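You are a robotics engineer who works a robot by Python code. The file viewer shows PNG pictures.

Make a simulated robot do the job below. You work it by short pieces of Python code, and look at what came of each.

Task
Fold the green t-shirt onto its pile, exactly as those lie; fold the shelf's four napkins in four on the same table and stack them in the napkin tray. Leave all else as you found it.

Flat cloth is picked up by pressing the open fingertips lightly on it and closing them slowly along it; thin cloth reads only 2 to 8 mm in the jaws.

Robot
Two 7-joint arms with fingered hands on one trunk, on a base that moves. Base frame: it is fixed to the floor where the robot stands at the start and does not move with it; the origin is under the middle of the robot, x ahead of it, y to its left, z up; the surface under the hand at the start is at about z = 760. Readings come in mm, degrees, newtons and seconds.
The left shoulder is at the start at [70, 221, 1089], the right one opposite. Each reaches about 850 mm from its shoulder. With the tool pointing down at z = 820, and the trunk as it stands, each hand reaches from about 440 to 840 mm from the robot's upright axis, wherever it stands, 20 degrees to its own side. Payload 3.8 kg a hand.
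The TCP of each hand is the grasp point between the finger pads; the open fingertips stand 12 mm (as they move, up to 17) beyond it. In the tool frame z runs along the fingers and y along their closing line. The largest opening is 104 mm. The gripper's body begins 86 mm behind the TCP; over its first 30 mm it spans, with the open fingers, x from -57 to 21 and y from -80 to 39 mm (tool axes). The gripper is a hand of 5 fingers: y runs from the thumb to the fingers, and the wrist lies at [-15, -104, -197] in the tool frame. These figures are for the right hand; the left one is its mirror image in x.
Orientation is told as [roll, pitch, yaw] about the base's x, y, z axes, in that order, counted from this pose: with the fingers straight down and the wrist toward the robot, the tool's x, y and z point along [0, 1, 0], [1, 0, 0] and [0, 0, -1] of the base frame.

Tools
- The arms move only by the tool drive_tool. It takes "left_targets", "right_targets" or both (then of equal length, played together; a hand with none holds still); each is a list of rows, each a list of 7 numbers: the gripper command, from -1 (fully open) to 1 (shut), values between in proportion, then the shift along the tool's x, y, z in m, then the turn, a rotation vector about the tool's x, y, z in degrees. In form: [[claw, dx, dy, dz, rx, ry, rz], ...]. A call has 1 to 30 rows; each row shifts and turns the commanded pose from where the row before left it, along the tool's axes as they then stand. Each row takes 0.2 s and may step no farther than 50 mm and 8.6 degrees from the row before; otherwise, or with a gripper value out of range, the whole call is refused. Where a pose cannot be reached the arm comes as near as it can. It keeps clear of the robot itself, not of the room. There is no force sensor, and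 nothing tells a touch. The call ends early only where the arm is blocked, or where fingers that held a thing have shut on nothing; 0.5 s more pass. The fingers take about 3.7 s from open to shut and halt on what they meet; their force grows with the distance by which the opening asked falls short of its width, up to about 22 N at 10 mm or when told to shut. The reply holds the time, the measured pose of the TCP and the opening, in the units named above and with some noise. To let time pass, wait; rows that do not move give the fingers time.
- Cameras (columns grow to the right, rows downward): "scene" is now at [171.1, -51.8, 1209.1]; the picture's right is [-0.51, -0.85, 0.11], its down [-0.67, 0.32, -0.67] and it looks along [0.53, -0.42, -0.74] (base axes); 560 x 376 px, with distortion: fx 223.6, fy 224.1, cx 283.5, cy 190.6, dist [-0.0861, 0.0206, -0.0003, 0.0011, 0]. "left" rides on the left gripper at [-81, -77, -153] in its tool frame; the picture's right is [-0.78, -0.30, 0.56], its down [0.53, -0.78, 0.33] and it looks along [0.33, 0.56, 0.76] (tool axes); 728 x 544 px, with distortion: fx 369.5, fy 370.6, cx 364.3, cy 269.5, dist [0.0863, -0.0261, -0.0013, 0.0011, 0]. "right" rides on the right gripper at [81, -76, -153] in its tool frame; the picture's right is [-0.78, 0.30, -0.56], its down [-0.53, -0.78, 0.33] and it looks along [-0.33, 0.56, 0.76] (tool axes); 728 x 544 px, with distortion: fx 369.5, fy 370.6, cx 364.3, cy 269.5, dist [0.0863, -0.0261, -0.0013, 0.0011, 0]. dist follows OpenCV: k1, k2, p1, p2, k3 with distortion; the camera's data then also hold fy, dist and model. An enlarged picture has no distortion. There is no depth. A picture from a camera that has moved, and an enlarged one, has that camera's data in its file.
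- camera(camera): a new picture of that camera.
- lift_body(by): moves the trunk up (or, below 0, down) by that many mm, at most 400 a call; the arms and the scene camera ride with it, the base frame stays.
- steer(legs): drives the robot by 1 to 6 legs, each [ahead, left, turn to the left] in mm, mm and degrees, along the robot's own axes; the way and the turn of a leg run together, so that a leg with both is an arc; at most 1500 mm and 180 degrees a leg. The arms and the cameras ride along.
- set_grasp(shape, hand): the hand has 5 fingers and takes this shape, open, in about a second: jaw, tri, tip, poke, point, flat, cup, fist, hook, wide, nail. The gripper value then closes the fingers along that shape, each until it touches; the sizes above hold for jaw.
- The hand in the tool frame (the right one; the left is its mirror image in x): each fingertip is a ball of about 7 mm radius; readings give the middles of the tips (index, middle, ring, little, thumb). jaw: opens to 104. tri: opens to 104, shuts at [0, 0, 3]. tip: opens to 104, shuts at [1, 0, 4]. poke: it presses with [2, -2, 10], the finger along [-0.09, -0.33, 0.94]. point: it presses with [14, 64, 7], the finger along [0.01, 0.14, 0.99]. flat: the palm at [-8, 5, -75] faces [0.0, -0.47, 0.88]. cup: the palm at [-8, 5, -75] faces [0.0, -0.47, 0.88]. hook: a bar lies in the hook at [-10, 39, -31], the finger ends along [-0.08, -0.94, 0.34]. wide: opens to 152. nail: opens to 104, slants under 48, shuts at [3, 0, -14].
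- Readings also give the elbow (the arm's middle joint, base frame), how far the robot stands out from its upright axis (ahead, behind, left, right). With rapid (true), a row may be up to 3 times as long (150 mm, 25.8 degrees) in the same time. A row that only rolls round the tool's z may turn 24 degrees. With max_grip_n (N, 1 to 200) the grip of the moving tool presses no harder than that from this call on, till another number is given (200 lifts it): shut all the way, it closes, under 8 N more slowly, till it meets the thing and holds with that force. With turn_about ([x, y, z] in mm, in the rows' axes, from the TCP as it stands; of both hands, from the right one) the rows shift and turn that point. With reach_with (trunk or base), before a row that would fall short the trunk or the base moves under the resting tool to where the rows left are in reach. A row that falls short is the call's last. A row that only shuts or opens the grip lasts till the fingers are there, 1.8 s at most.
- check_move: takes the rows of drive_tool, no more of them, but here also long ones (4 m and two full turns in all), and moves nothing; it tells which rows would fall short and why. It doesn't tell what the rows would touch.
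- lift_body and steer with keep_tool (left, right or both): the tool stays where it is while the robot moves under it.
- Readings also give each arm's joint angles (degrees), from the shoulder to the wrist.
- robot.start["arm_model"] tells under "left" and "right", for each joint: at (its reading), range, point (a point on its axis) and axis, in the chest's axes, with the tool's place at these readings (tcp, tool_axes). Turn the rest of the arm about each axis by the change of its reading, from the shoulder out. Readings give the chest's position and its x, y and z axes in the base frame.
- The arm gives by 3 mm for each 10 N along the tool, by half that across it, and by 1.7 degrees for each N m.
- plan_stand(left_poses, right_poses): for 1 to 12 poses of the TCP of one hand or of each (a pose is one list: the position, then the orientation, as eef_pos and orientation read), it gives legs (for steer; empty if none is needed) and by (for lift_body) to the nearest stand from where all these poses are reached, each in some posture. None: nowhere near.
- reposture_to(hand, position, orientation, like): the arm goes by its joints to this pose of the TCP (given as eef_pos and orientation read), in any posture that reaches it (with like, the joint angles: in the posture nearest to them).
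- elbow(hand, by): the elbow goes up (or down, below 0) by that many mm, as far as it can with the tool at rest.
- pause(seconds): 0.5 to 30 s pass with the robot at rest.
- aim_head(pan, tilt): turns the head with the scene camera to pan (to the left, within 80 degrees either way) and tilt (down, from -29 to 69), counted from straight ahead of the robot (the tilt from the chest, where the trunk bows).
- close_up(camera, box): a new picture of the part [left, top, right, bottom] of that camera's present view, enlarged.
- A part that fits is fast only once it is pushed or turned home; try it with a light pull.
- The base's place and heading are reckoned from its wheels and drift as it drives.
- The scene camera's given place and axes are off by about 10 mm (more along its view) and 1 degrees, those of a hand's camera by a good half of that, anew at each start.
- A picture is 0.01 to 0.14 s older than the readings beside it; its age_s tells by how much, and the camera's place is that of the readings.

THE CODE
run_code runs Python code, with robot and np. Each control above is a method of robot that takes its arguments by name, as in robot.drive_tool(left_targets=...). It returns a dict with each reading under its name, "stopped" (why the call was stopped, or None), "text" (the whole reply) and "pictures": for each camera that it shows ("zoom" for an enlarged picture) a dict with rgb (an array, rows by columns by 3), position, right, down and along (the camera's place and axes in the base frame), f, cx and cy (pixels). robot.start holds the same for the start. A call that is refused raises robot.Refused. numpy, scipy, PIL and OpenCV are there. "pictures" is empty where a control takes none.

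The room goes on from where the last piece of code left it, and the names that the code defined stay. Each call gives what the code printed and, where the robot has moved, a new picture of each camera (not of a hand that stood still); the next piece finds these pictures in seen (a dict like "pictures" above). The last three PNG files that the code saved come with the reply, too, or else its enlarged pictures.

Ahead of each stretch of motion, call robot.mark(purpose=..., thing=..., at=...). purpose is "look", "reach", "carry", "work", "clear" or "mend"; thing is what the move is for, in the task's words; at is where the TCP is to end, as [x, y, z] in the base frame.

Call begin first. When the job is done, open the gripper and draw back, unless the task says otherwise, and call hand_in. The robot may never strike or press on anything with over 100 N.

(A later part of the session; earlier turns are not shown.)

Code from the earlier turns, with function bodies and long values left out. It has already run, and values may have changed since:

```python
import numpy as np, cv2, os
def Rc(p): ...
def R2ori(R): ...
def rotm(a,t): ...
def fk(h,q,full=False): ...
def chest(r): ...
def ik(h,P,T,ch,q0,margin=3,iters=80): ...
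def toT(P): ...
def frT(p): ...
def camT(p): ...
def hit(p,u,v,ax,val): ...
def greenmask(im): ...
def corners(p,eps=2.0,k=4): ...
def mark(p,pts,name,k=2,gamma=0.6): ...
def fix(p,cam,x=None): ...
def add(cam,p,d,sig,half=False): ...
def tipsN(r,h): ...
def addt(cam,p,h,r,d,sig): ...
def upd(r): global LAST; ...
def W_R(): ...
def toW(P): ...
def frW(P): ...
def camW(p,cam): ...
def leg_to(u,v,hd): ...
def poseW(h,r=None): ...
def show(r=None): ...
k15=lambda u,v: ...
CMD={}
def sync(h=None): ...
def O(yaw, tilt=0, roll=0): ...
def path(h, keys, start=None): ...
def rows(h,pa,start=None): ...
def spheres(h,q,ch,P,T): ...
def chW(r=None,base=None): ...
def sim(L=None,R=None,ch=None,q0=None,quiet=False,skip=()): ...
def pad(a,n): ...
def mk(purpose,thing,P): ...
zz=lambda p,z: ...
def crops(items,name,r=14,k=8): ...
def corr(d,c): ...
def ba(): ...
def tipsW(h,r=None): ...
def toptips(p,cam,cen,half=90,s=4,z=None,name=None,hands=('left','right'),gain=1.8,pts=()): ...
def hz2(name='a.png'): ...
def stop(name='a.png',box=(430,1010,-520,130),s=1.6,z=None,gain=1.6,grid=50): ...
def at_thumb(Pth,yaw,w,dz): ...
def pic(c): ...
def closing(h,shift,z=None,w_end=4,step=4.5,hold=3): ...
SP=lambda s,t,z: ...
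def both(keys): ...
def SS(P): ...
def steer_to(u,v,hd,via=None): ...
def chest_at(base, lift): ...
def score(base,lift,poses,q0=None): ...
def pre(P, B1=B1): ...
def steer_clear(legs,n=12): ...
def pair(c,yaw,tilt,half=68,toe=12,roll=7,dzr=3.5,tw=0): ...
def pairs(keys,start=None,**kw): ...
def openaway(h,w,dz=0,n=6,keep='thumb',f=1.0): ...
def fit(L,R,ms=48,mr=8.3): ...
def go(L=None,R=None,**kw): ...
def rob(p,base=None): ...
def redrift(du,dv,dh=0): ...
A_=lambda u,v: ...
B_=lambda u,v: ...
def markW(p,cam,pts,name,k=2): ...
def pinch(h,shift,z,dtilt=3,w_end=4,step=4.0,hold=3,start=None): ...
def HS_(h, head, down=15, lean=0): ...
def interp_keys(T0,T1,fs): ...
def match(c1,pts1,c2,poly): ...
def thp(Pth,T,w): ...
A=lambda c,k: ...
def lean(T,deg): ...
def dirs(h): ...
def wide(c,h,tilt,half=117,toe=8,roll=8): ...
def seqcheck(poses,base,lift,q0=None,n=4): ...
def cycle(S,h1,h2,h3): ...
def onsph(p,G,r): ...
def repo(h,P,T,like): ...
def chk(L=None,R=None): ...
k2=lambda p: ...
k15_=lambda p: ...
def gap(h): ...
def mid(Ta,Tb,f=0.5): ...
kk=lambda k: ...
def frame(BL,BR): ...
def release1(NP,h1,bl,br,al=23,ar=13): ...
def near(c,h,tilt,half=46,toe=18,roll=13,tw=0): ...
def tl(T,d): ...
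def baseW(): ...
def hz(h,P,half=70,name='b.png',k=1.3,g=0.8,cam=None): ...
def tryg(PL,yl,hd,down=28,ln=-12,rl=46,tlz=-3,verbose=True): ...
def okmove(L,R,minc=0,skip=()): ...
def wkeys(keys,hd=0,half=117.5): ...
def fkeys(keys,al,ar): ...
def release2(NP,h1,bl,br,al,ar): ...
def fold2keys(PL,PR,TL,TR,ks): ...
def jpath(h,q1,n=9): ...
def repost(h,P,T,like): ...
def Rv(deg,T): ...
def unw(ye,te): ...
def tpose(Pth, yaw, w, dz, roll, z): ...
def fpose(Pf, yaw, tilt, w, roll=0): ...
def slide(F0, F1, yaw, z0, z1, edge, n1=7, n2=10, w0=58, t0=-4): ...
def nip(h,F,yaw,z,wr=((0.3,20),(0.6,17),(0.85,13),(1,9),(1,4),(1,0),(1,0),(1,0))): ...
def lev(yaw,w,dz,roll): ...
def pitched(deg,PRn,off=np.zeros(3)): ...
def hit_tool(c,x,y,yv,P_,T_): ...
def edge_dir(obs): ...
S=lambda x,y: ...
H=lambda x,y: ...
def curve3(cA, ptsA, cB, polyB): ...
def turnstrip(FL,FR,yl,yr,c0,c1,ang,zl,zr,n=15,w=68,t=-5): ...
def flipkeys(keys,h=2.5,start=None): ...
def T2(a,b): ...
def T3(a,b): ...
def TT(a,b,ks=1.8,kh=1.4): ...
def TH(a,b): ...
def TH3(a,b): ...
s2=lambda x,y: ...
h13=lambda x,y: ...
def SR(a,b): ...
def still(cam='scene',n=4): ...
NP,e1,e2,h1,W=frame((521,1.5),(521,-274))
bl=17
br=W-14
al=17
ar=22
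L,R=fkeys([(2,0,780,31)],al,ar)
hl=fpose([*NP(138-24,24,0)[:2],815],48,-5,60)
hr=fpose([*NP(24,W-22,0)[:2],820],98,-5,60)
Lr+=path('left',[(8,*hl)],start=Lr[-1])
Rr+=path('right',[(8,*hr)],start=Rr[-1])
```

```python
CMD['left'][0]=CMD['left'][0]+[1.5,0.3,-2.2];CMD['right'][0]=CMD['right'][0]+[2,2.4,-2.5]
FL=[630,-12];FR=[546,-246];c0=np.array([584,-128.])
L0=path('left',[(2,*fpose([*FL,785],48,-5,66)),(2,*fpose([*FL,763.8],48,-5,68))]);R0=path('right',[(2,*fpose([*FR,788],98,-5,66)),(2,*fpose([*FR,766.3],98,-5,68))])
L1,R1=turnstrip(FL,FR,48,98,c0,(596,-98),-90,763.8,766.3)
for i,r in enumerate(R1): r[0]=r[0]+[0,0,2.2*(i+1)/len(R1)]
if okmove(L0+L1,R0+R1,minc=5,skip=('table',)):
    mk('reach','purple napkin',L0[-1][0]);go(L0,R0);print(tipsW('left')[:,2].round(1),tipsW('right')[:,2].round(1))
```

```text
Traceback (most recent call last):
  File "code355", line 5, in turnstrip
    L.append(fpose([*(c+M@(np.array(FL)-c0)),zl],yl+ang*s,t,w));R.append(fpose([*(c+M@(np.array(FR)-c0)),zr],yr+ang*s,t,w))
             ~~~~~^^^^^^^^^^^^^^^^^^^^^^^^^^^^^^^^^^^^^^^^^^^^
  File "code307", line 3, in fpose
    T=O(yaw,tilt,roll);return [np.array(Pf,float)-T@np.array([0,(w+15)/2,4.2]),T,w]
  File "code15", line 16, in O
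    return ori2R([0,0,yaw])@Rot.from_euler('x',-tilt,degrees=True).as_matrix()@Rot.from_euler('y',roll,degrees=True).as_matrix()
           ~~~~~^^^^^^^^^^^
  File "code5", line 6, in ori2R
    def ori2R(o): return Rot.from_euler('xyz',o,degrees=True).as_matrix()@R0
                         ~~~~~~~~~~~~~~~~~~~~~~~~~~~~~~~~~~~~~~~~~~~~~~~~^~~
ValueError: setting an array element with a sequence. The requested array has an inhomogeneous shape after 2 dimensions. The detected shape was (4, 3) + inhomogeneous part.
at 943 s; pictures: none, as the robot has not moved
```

```python
R0=np.array([[0,1,0],[1,0,0],[0,0,-1]],float).T
import types,dis
def gl(code):
    s={i.argval for i in dis.get_instructions(code) if i.opname=='LOAD_GLOBAL'}
    for c in code.co_consts:
        if isinstance(c,types.CodeType): s|=gl(c)
    return s
use={}
for nm,f in list(globals().items()):
    if isinstance(f,types.FunctionType) and f.__code__.co_filename.startswith('code'):
        for g in gl(f.__code__):
            if g in globals() and not isinstance(globals()[g],(types.FunctionType,types.ModuleType,type)): use.setdefault(g,[]).append(nm)
print({k_:v[:4] for k_,v in use.items()})
print(poseW('left'),CMD['left'])
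```

```text
{'robot': ['zoom', 'mk', 'stop', 'pic'], 'R0': ['ori2R', 'R2ori'], 'AM': ['fk', 'ik'], 'ch': ['TT', 'T2', 'TH', 'TH3'], 'cs': ['TT', 'T2', 'T3', 'SR'], 'CAL': ['fix', 'ba'], 'h2': ['add', 'addt'], 'OBS': ['add', 'ba'], 'NOM': ['tipsN'], 'TIP': ['addt', 'ba'], 'N1': ['ba'], 'DR': ['W_R', 'toW', 'frW', 'baseW'], 'LAST': ['baseW', 'poseW', 'show', 'chW'], 'CMD': ['sync', 'path', 'rows', 'closing'], 'HS': ['spheres'], 'BOX': ['sim', 'steer_clear', 'jpath'], 'ZT': ['toptips', 'stop'], 'H0': ['SP', 'SS'], 'bb': ['SP', 'SS'], 'aa': ['SP', 'both', 'SS'], 'pL': ['both'], 'pR': ['both'], 'ya': ['both'], 'cR': ['T3'], 'f1': ['lean', 'fold2keys'], 'h1': ['fkeys'], 'bl': ['fkeys'], 'br': ['fkeys'], 'f2': ['fold2keys', 'pitched'], 'TR0': ['unw', 'pitched'], 'PL0': ['pitched'], 'PR0': ['pitched'], 'TL0': ['pitched'], 'cl': ['TH', 'TH3']}
(array([612.1904354 , -49.14626753, 820.4       ]), array([[-0.7439905 ,  0.66518865, -0.06326288],
       [ 0.66816984,  0.74136487, -0.0626674 ],
       [ 0.00521523, -0.0888943 , -0.99602741]])) [array([611.74802443, -49.68985384, 820.25235809]), array([[-7.43144825e-01,  6.66584362e-01, -5.83185750e-02],
       [ 6.69130606e-01,  7.40316935e-01, -6.47693392e-02],
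       [-4.21565472e-17, -8.71557427e-02, -9.96194698e-01]]), np.float64(60.0)]
at 943 s; pictures: none, as the robot has not moved
```

```python
La=path('left',[(2,*fpose([*FL,785],48,-5,66)),(2,*fpose([*FL,763.8],48,-5,68))]);Ra=path('right',[(2,*fpose([*FR,788],98,-5,66)),(2,*fpose([*FR,766.3],98,-5,68))])
Lb,Rb=turnstrip(FL,FR,48,98,c0,(596,-98),-90,763.8,766.3)
for i,r in enumerate(Rb): r[0]=r[0]+[0,0,2.2*(i+1)/len(Rb)]
if okmove(La+Lb,Ra+Rb,minc=5,skip=('table',)):
    mk('reach','purple napkin',La[-1][0]);go(La,Ra);print(tipsW('left').round(1),tipsW('right').round(1))
```

```text
ik {'left': (np.float64(0.2), 4), 'right': (np.float64(0.3), 0)} near {('right', 'pile'): (29, 3, 'hand4'), 'arms': (1, 18, 'elbow', 'hand10')} {'left': [72, 5, -47, 42, 52, -61, -19], 'right': [52, 11, -67, 104, 15, -94, 61]}
19 ['every row is in reach']
NOT RUN
at 943 s; pictures: scene
```

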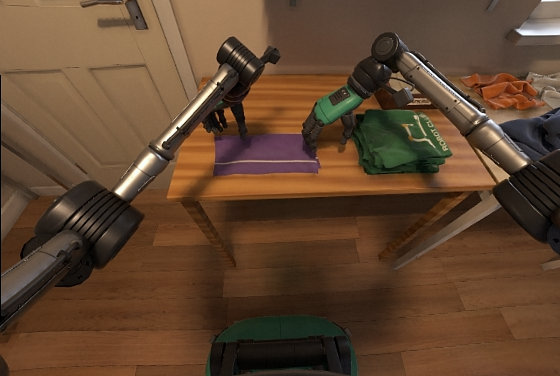

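```python
La=path('left',[(2,*fpose([*FL,785],48,-5,66)),(2,*fpose([*FL,763.8],48,-5,68))]);Ra=path('right',[(2,*fpose([*FR,788],102,-5,66)),(2,*fpose([*FR,766.3],105,-5,68))])
Lb,Rb=turnstrip(FL,FR,48,105,c0,(596,-100),-88,763.8,766.3)
for i,r in enumerate(Rb): r[0]=r[0]+[0,0,2.2*(i+1)/len(Rb)]
if okmove(La+Lb,Ra+Rb,minc=12,skip=('table',)):
    mk('reach','purple napkin',La[-1][0]);go(La,Ra);print(tipsW('left').round(1),tipsW('right').round(1))
```

```text
ik {'left': (np.float64(0.2), 4), 'right': (np.float64(0.3), 2)} near {('right', 'pile'): (31, 3, 'hand4'), 'arms': (21, 18, 'elbow', 'hand10')} {'left': [72, 5, -47, 43, 51, -61, -16], 'right': [52, 15, -66, 107, 20, -89, 53]}
19 ['every row is in reach']
left at [602.5 -41.9 775.6] off [-0.1  0.6  4. ] 0.4 w 68.4
right at [ 556.2 -285.1  776.7] off [-0.4  0.5  2.6] 0.7 w 66.0
[[633.8 -16.2 768. ]
 [621.3  -4.5 767.7]
 [609.8   7.5 772. ]
 [598.8  18.2 784.7]
 [574.8 -72.9 775.3]] [[ 540.5 -247.9  769.6]
 [ 557.5 -243.6  770.3]
 [ 571.8 -237.9  773.2]
 [ 586.3 -233.5  785.9]
 [ 566.8 -324.9  777. ]]
at 944 s; pictures: scene, right, left
```

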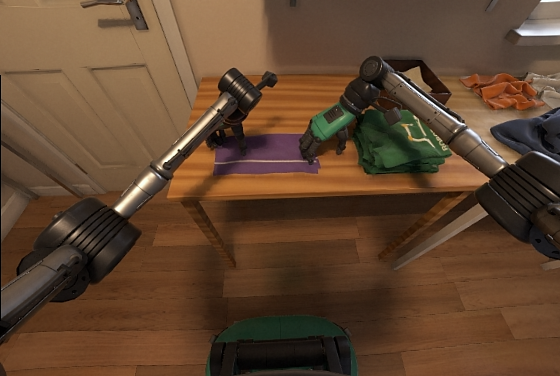

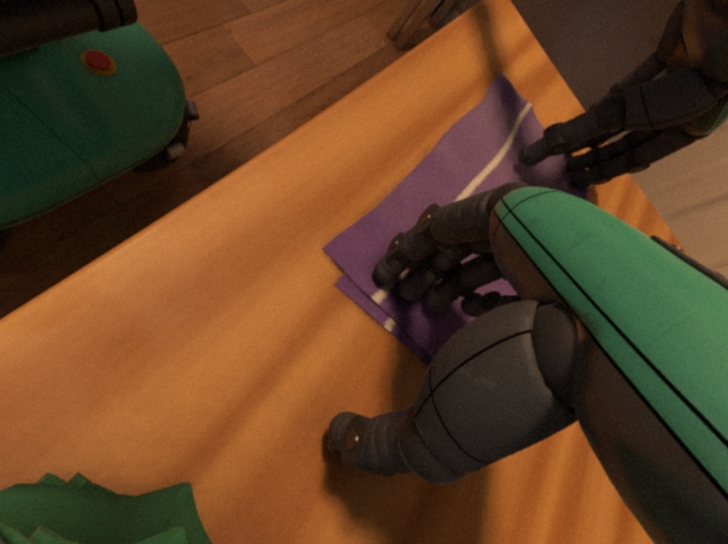

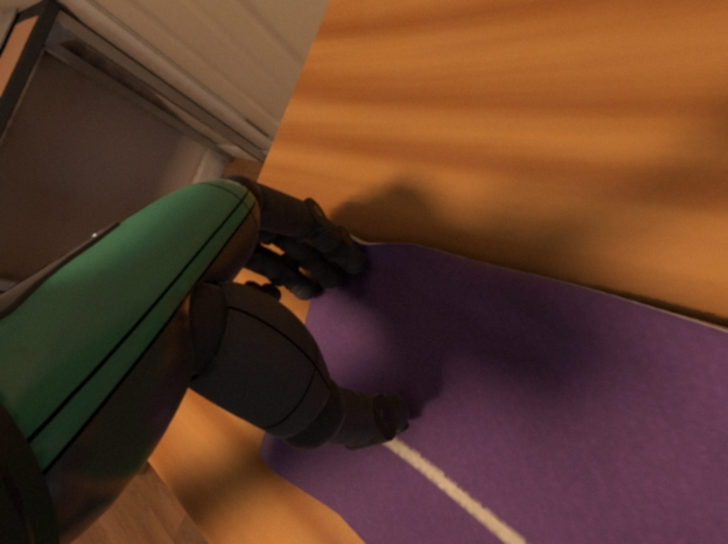

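```python
for r in Lb: r[0]=r[0]+[0,0,0.6]
mk('work','purple napkin',Rb[-1][0]);go(Lb,Rb);print(tipsW('left').round(1),tipsW('right').round(1))
stop('c.png',box=(400,780,-280,80),s=2.4)
ch=hz('right',[500,-90,763],230,'b.png',g=0.55)
```

```text
left at [ 682.3 -114.4  774.4] off [0.2 1.2 2.2] 0.6 w 67.6
right at [437.1 -78.7 779.3] off [-0.5 -0.6  3. ] 0.6 w 67.2
[[ 710.8 -144.9  768.2]
 [ 721.1 -131.9  766.6]
 [ 732.  -119.6  770.9]
 [ 742.2 -108.2  783.8]
 [ 650.2  -88.   774.1]] [[ 473.7  -61.   771.7]
 [ 479.1  -76.7  771.7]
 [ 484.8  -92.4  775.5]
 [ 489.8 -106.8  788.1]
 [ 397.7  -90.9  779.6]]
at 947 s; pictures: scene, right, left, c.png, b.png
```

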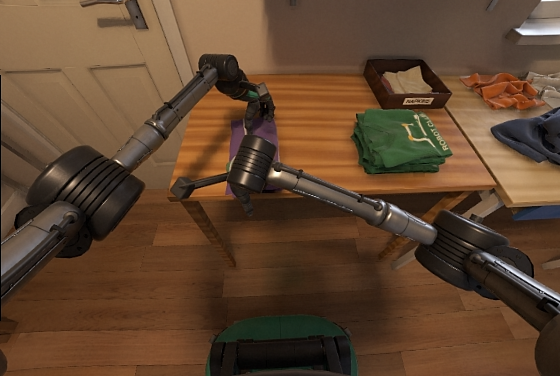

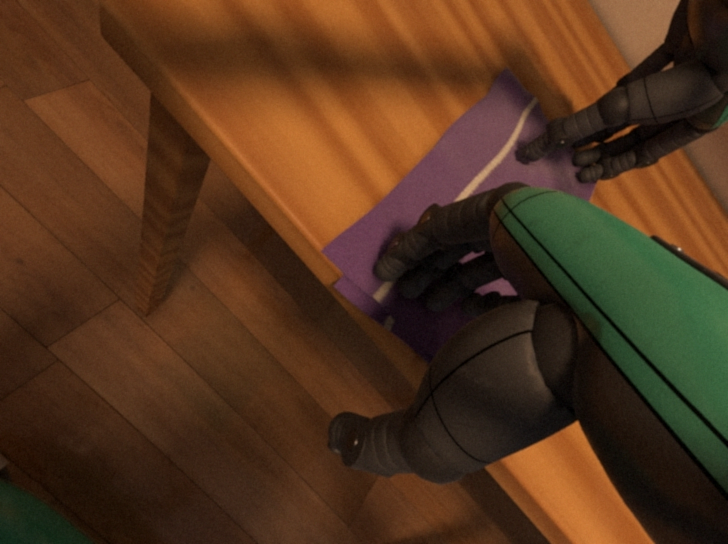

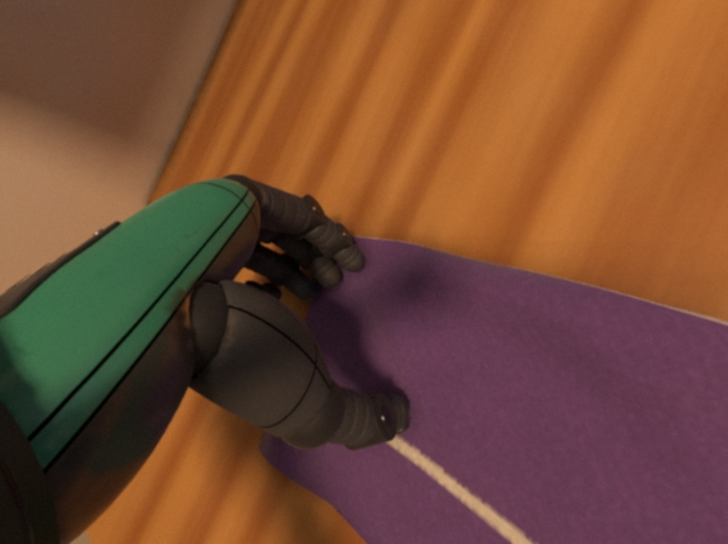

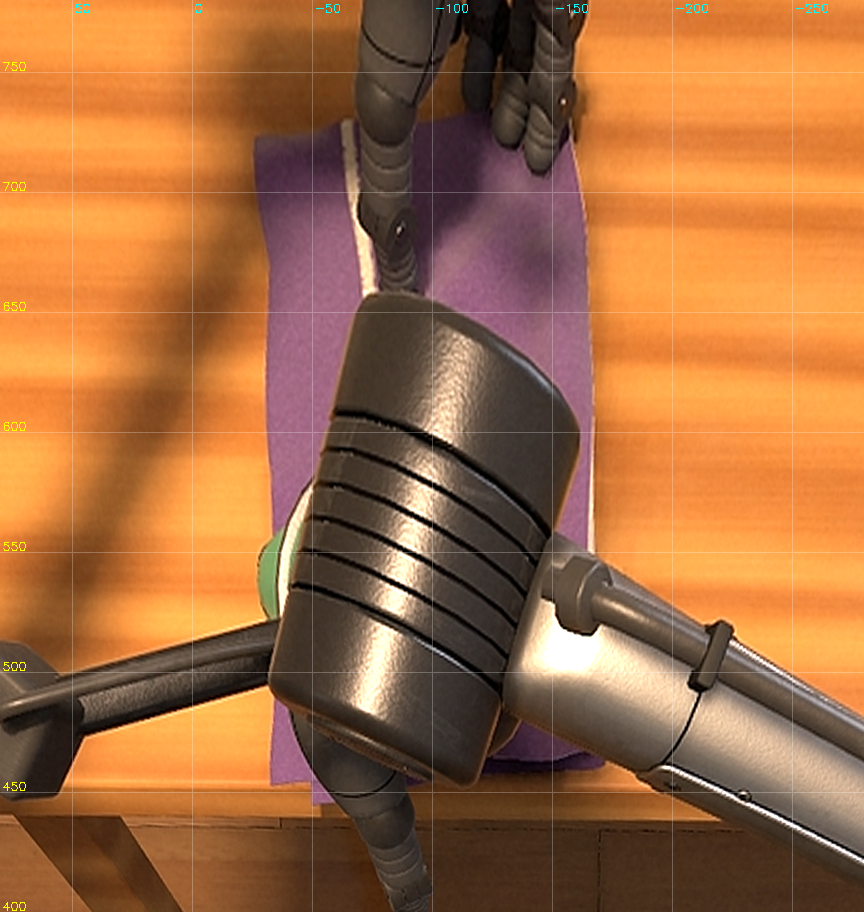

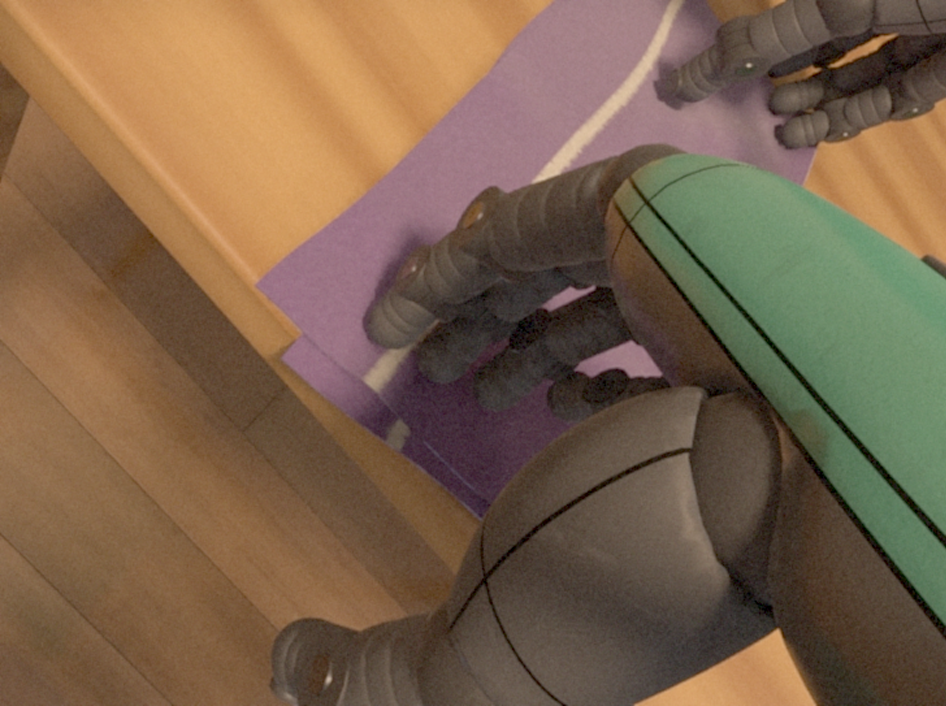

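```python
PL=[482,-67];PR=[485,-151]
La=path('left',[(2,CMD['left'][0]+[0,2,28],None,66),(4,*fpose([610,-60,830],-36,8,60)),(4,*fpose([490,-62,800],-28,25,54)),(2,*fpose([*PL,776],-27,27,54))])
Ra=path('right',[(2,CMD['right'][0]+[0,-4,26],None,66),(4,*fpose([482,-150,805],24,15,58)),(4,*fpose([485,-153,792],27,27,54)),(2,*fpose([*PR,780],27,27,54))])
Lb=path('left',[(2,*fpose([*PL,763.5],-27,27,54))],start=La[-1]);Rb=path('right',[(2,*fpose([*PR,768],27,27,54))],start=Ra[-1])
if okmove(La+Lb,Ra+Rb,minc=10,skip=('table',)):
    mk('reach','purple napkin',Lb[-1][0]);go(La+Lb,Ra+Rb);print(tipsW('left').round(1),tipsW('right').round(1))
    stop('c.png',box=(400,780,-280,80),s=2.4)
    cl=hz('left',[*PL,763],170,'a.png',g=0.55);ch=hz('right',[*PR,763],170,'b.png',g=0.55)
```

```text
ik {'left': (np.float64(0.2), 0), 'right': (np.float64(0.1), 13)} near {'arms': (21, 0, 'elbow', 'hand10')} {'left': [3, 43, -30, 126, 3, -34, 32], 'right': [33, 45, -63, 122, -12, -46, 60]}
14 ['every row is in reach']
left at [452.1 -52.4 754.4] off [-0.8 -0.3  2.8] 0.5 w 54.8
right at [ 454.8 -165.7  759.4] off [-1.1  0.1  3.3] 0.6 w 54.8
[[478.2 -72.2 766.9]
 [486.7 -57.5 767. ]
 [492.1 -41.4 770.1]
 [493.  -27.7 778. ]
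 [426.7 -39.4 734.7]] [[ 480.3 -145.9  771.8]
 [ 489.3 -160.9  771.9]
 [ 495.4 -176.8  775. ]
 [ 498.6 -191.9  786.8]
 [ 428.3 -179.4  739.9]]
at 951 s; pictures: scene, right, left, c.png, a.png, b.png
```

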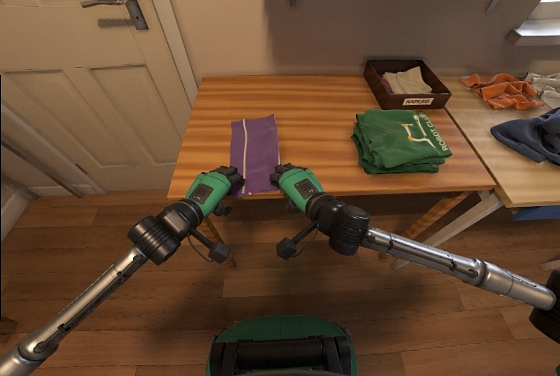

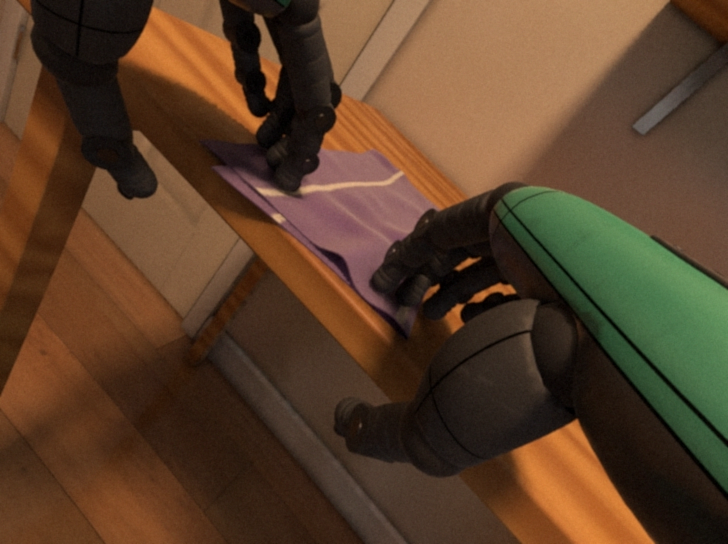

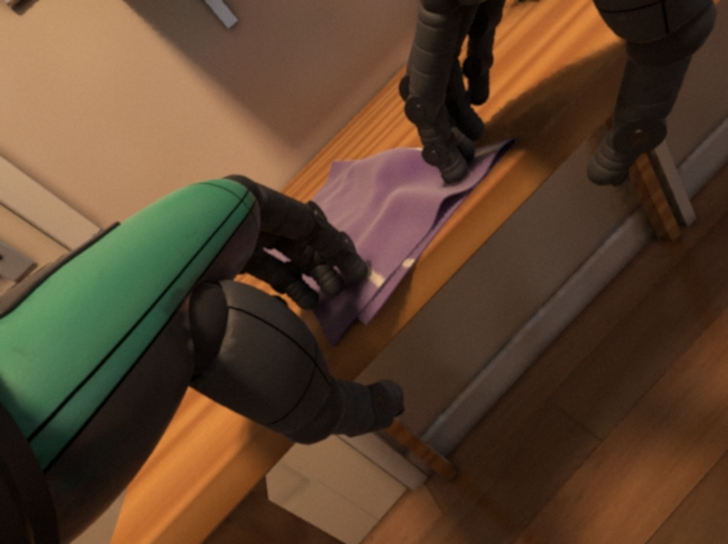

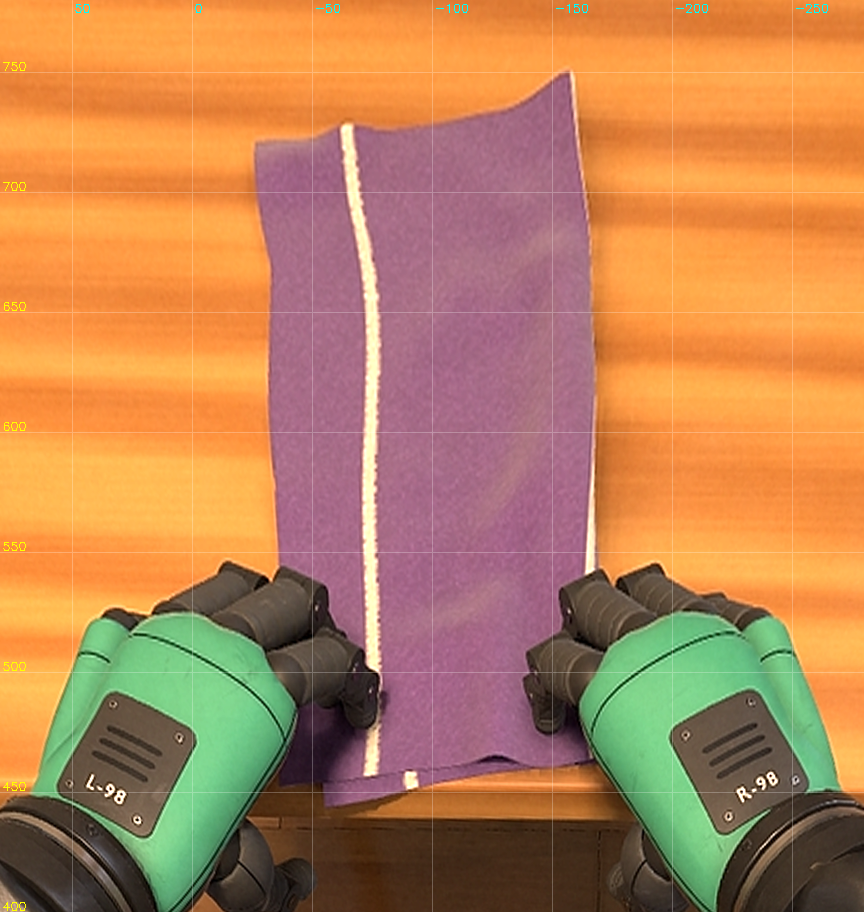

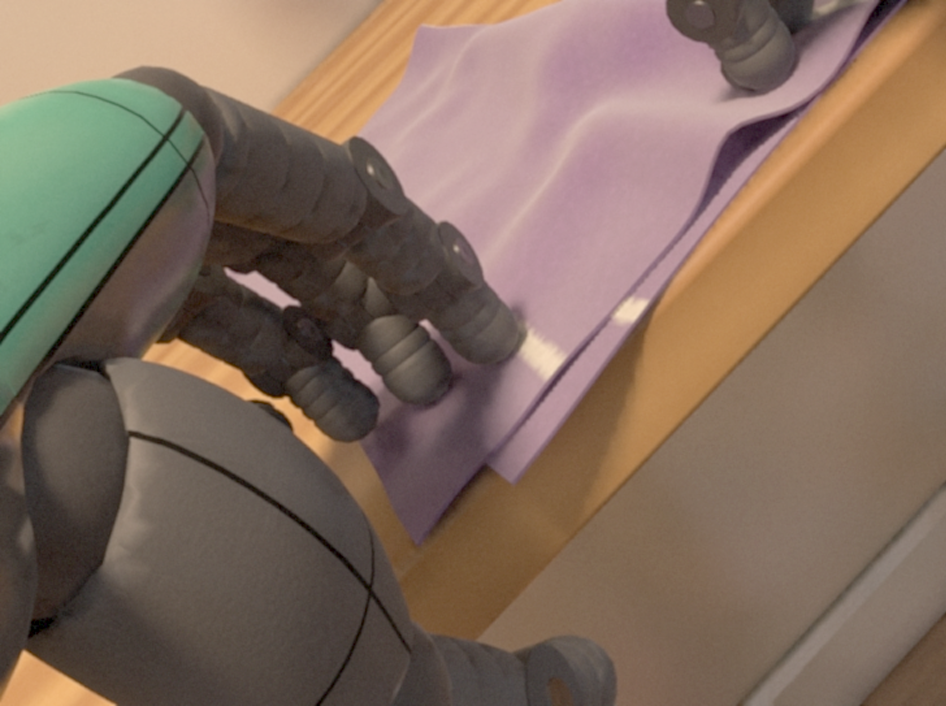

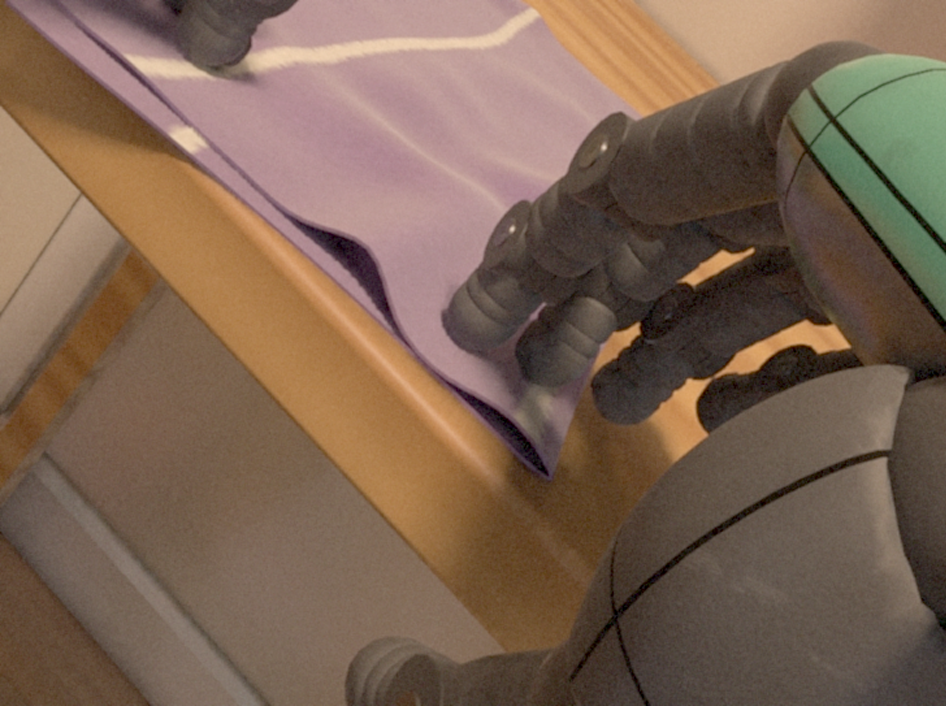

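```python
Rh=[fpose([487,-151,776],27,27,54),fpose([492,-151,775],27,27,54),fpose([492,-151,768],27,27,54)]
Ls=[];Rs=[]
for f in np.linspace(0,1,7)[1:]:
    Ls.append(fpose([482+(457-482)*f,-67,763.5-1.5*f],-27+2*f,27+10*f,54-30*f));Rs.append(fpose([492+(456-492)*f,-151,768-1.0*f],27-2*f,27+10*f,54-30*f))
WR=((0.3,21),(0.6,17),(0.85,13),(1,9),(1,4),(1,0),(1,0),(1,0))
Ln=nip('left',[457,-67],-25,762,WR);Rn=nip('right',[456,-151],25,767,WR)
Lh=[CMD['left']]*3
if okmove(Lh+Ls+Ln,Rh+Rs+Rn,minc=10,skip=('table',)):
    go(None,Rh)
    mk('work','purple napkin',Ls[-1][0]);go(Ls,Rs);print(tipsW('left').round(1),tipsW('right').round(1))
    cl=hz('left',poseW('left')[0],170,'a.png',g=0.55);ch=hz('right',poseW('right')[0],170,'b.png',g=0.55)
    stop('c.png',box=(400,780,-280,80),s=2.2)
```

```text
ik {'left': (np.float64(0.2), 12), 'right': (np.float64(0.2), 0)} near {} {'left': [-15, 26, -19, 123, -20, -7, 33], 'right': [15, 41, -57, 120, -58, -36, 86]}
17 ['every row is in reach']
right at [ 462.1 -165.7  759.3] off [-0.8  0.2  3.2] 0.6 w 54.4
left at [439.5 -59.5 756.6] off [-1.  -0.1  3. ] 0.3 w 30.8
right at [ 439.7 -158.6  762. ] off [0.1 0.  3.4] 0.6 w 26.6
[[455.2 -73.3 766.6]
 [464.  -58.2 767.8]
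 [464.7 -39.9 767.7]
 [465.3 -24.2 778.6]
 [427.8 -54.6 743.4]] [[ 454.8 -145.2  770.7]
 [ 462.2 -160.   773. ]
 [ 464.6 -176.8  772.8]
 [ 466.7 -194.6  783.7]
 [ 427.  -163.   747.9]]
at 954 s; pictures: scene, right, left, a.png, b.png, c.png
```

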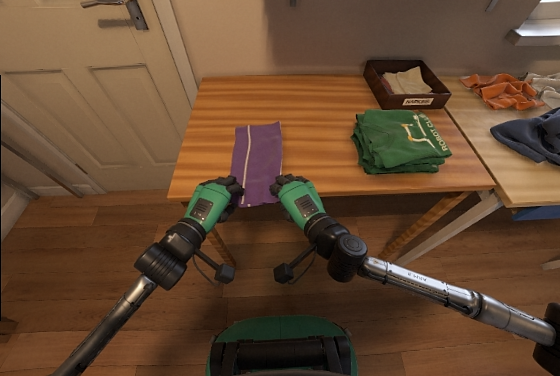

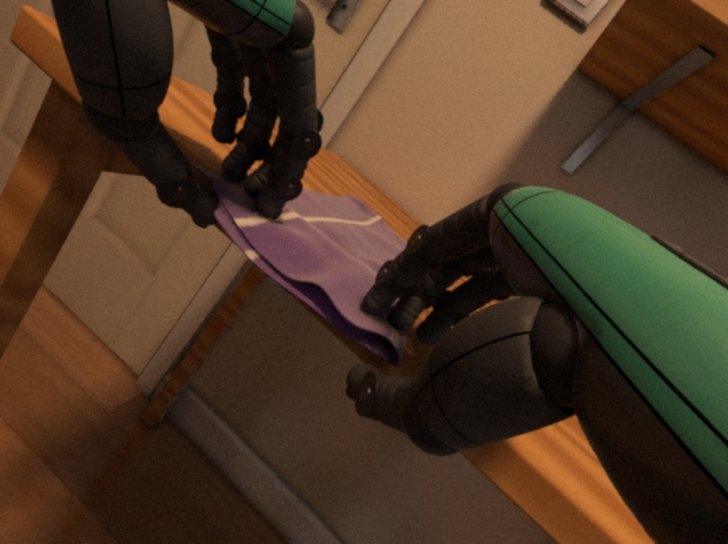

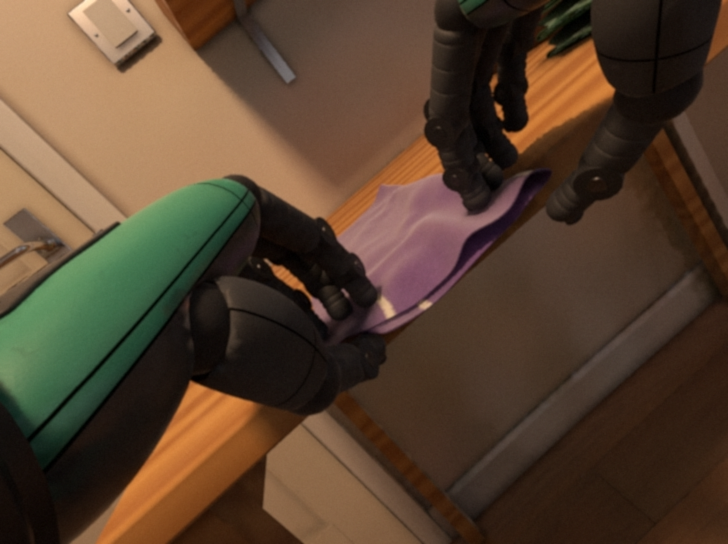

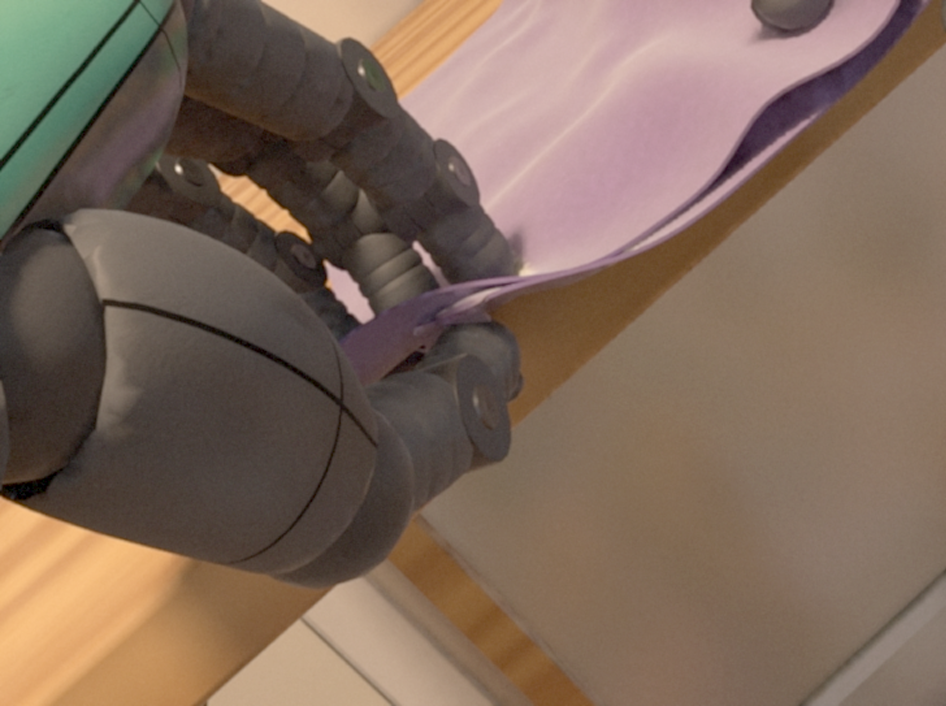

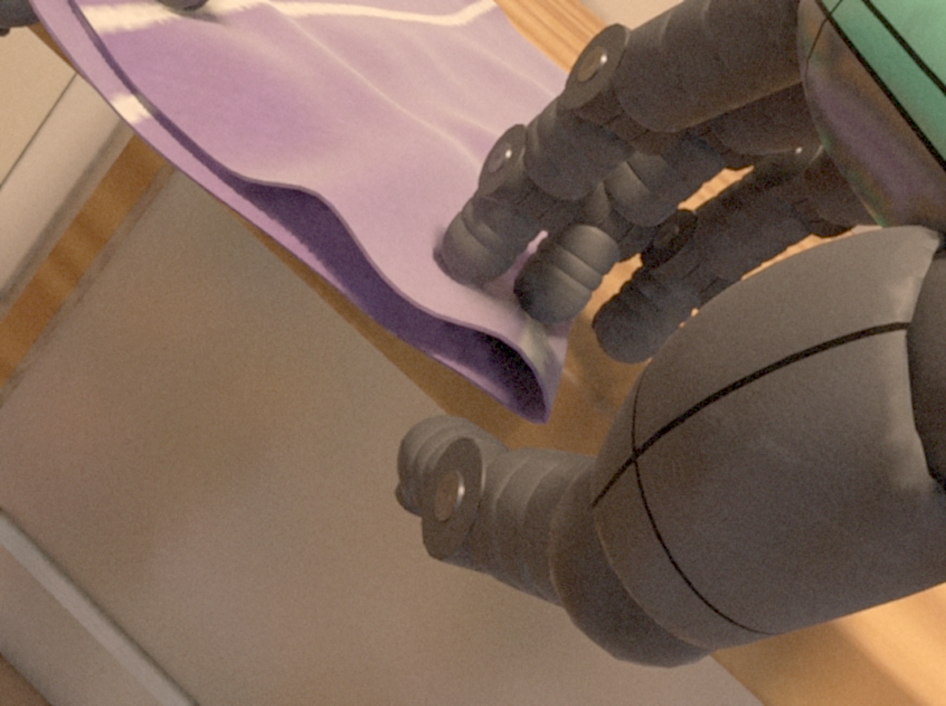

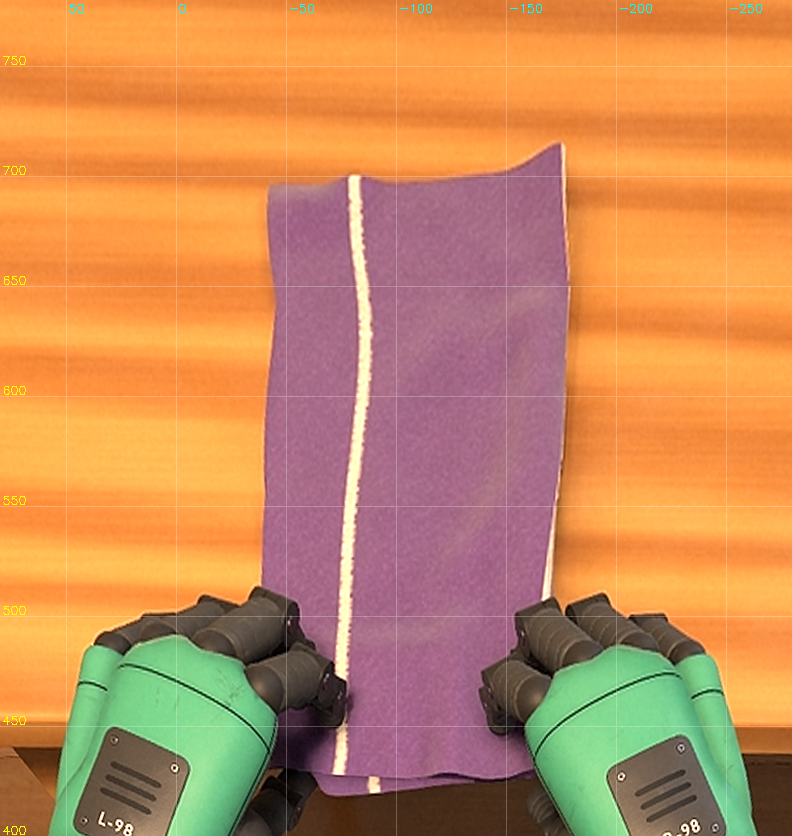

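```python
a_,b_=near([450,-107,808],-2,40,half=45,toe=24,roll=3)
Lu=path('left',[(3,a_[0],a_[1],0)],start=Ln[-1]);Ru=path('right',[(3,b_[0],b_[1],0)],start=Rn[-1])
print(Ln[-1][0],Rn[-1][0],a_[0],b_[0])
if okmove(Ln+Lu,Rn+Ru,minc=10,skip=('table',)):
    go(Ln+Lu,Rn+Ru,max_grip_n=18);print(gap('left'),gap('right'))
    cl=hz('left',poseW('left')[0],110,'a.png',g=0.5);ch=hz('right',poseW('right')[0],110,'b.png',g=0.5)
    stop('c.png',box=(400,780,-280,80),s=2.2)
```

```text
[440.54003112 -61.52135938 761.02251665] [ 439.54003112 -156.47864062  766.02251665] [451.57047735 -62.02741278 808.        ] [ 448.42952265 -151.97258722  810.5       ]
ik {'left': (np.float64(0.2), 3), 'right': (np.float64(0.0), 10)} near {} {'left': [-4, 41, -23, 131, -6, -23, 38], 'right': [24, 42, -58, 128, -32, -45, 70]}
11 ['every row is in reach']
left at [451.6 -61.8 808.2] off [0.1 0.2 0.2] 0.4 w 7.2
right at [ 447.7 -153.4  811. ] off [-0.7 -1.4  0.5] 0.2 w 1.6
[14.3 18. ] [13.1 15.1]
at 957 s; pictures: scene, right, left, a.png, b.png, c.png
```

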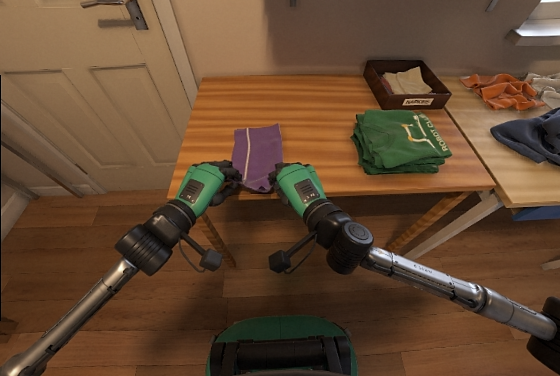

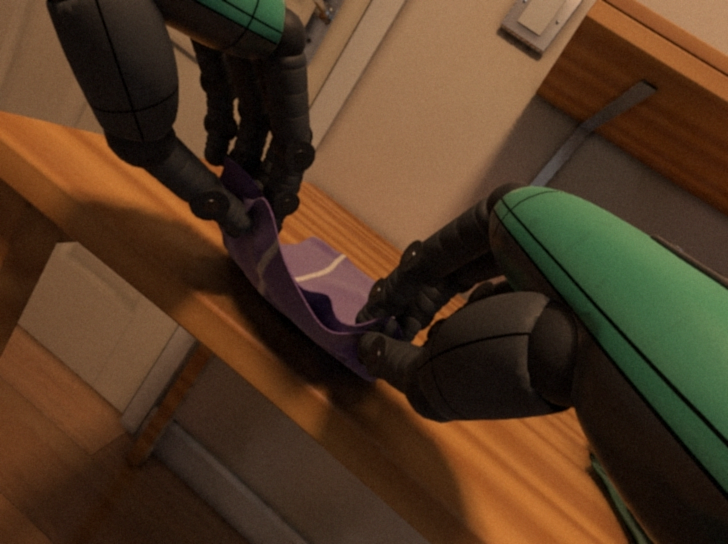

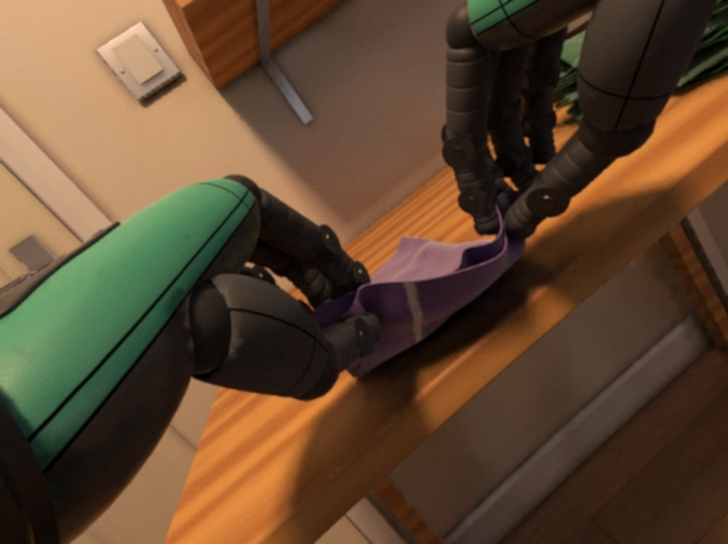

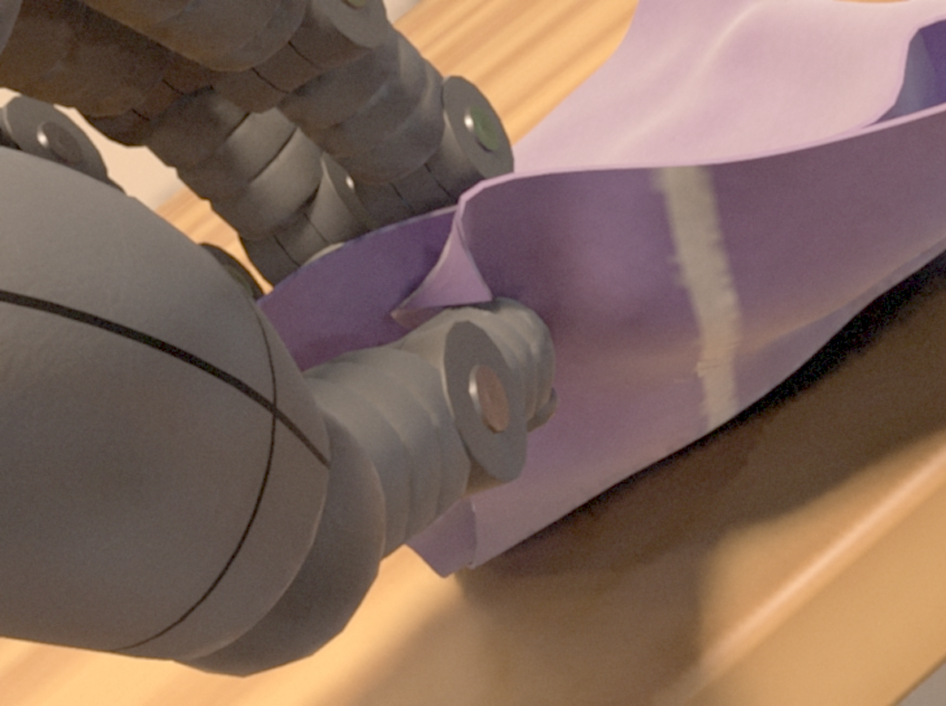

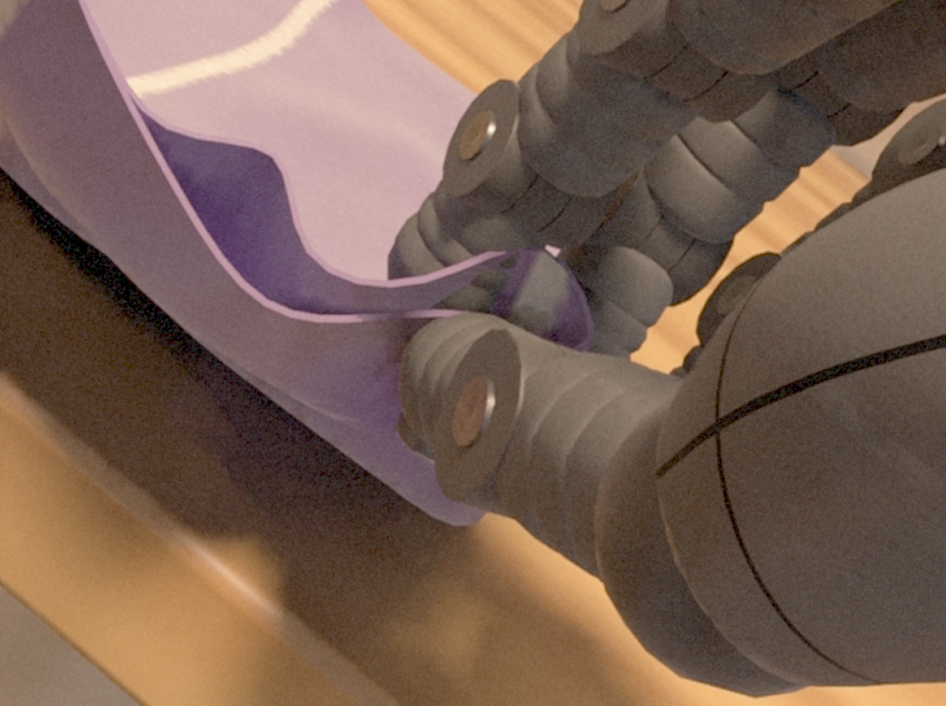

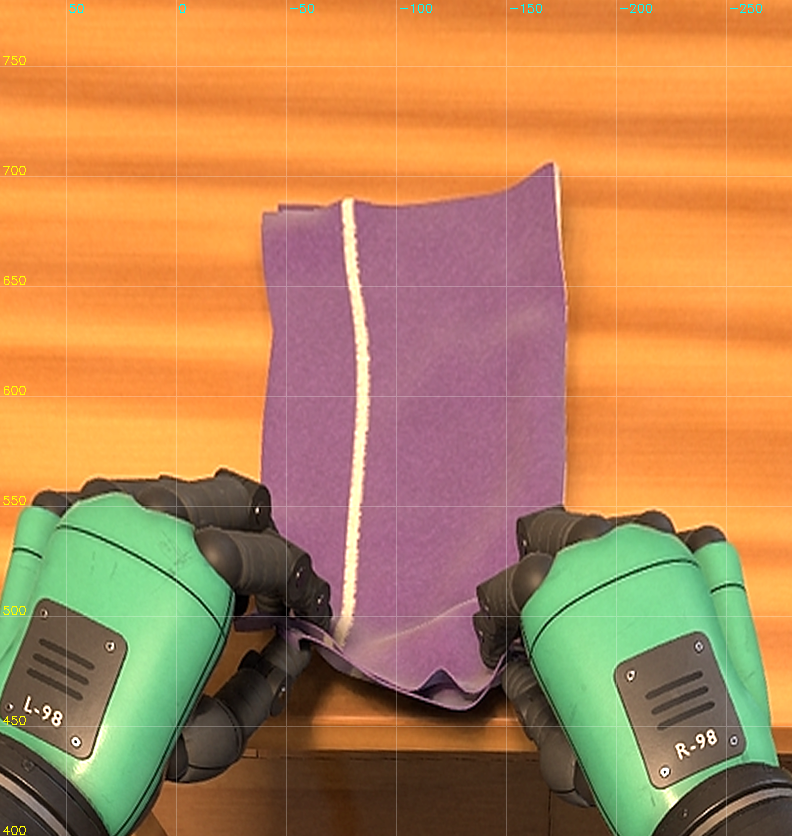

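```python
def flip(keys):
    kl=[];kr=[]
    for n_,c,t,half,toe,roll,h in keys:
        a,b=near(c,h,t,half=half,toe=toe,roll=roll,tw=-h);kl.append((n_,a[0],a[1],0));kr.append((n_,b[0],b[1],0))
    return path('left',kl),path('right',kr)
K=[(2,[482,-108,844],34,46,24,6,-1),(2,[522,-109,869],26,47,23,9,1),(2,[567,-110,867],17,48,22,11,3),(2,[610,-111,839],9,48,22,13,5),(2,[639,-111,807],2,48,21,13,6),(2,[651,-111,789],-2,48,21,13,6)]
L,R=flip(K)
if okmove(L,R,minc=8,skip=('table',)):
    mk('work','purple napkin',[651,-111,789]);go(L,R)
    print(gap('left'),gap('right'))
    stop('c.png',box=(480,780,-270,40),s=2.8)
    cl=hz('left',poseW('left')[0],170,'a.png',g=0.55);ch=hz('right',poseW('right')[0],170,'b.png',g=0.55)
```

```text
ik {'left': (np.float64(0.0), 11), 'right': (np.float64(0.0), 11)} near {'arms': (19, 11, 'hand10', 'hand10')} {'left': [62, 24, -46, 71, 54, -62, 13], 'right': [73, 17, -63, 62, 59, -55, 21]}
12 ['every row is in reach']
left at [645.9 -62.7 788.5] off [-0.1  0.5 -0.5] 0.2 w 4.6
right at [ 655.2 -158.3  792.2] off [-0.8  0.4  0.7] 0.4 w 0.8
[14.6 16.6] [13.1 14.8]
at 961 s; pictures: scene, right, left, c.png, a.png, b.png
```

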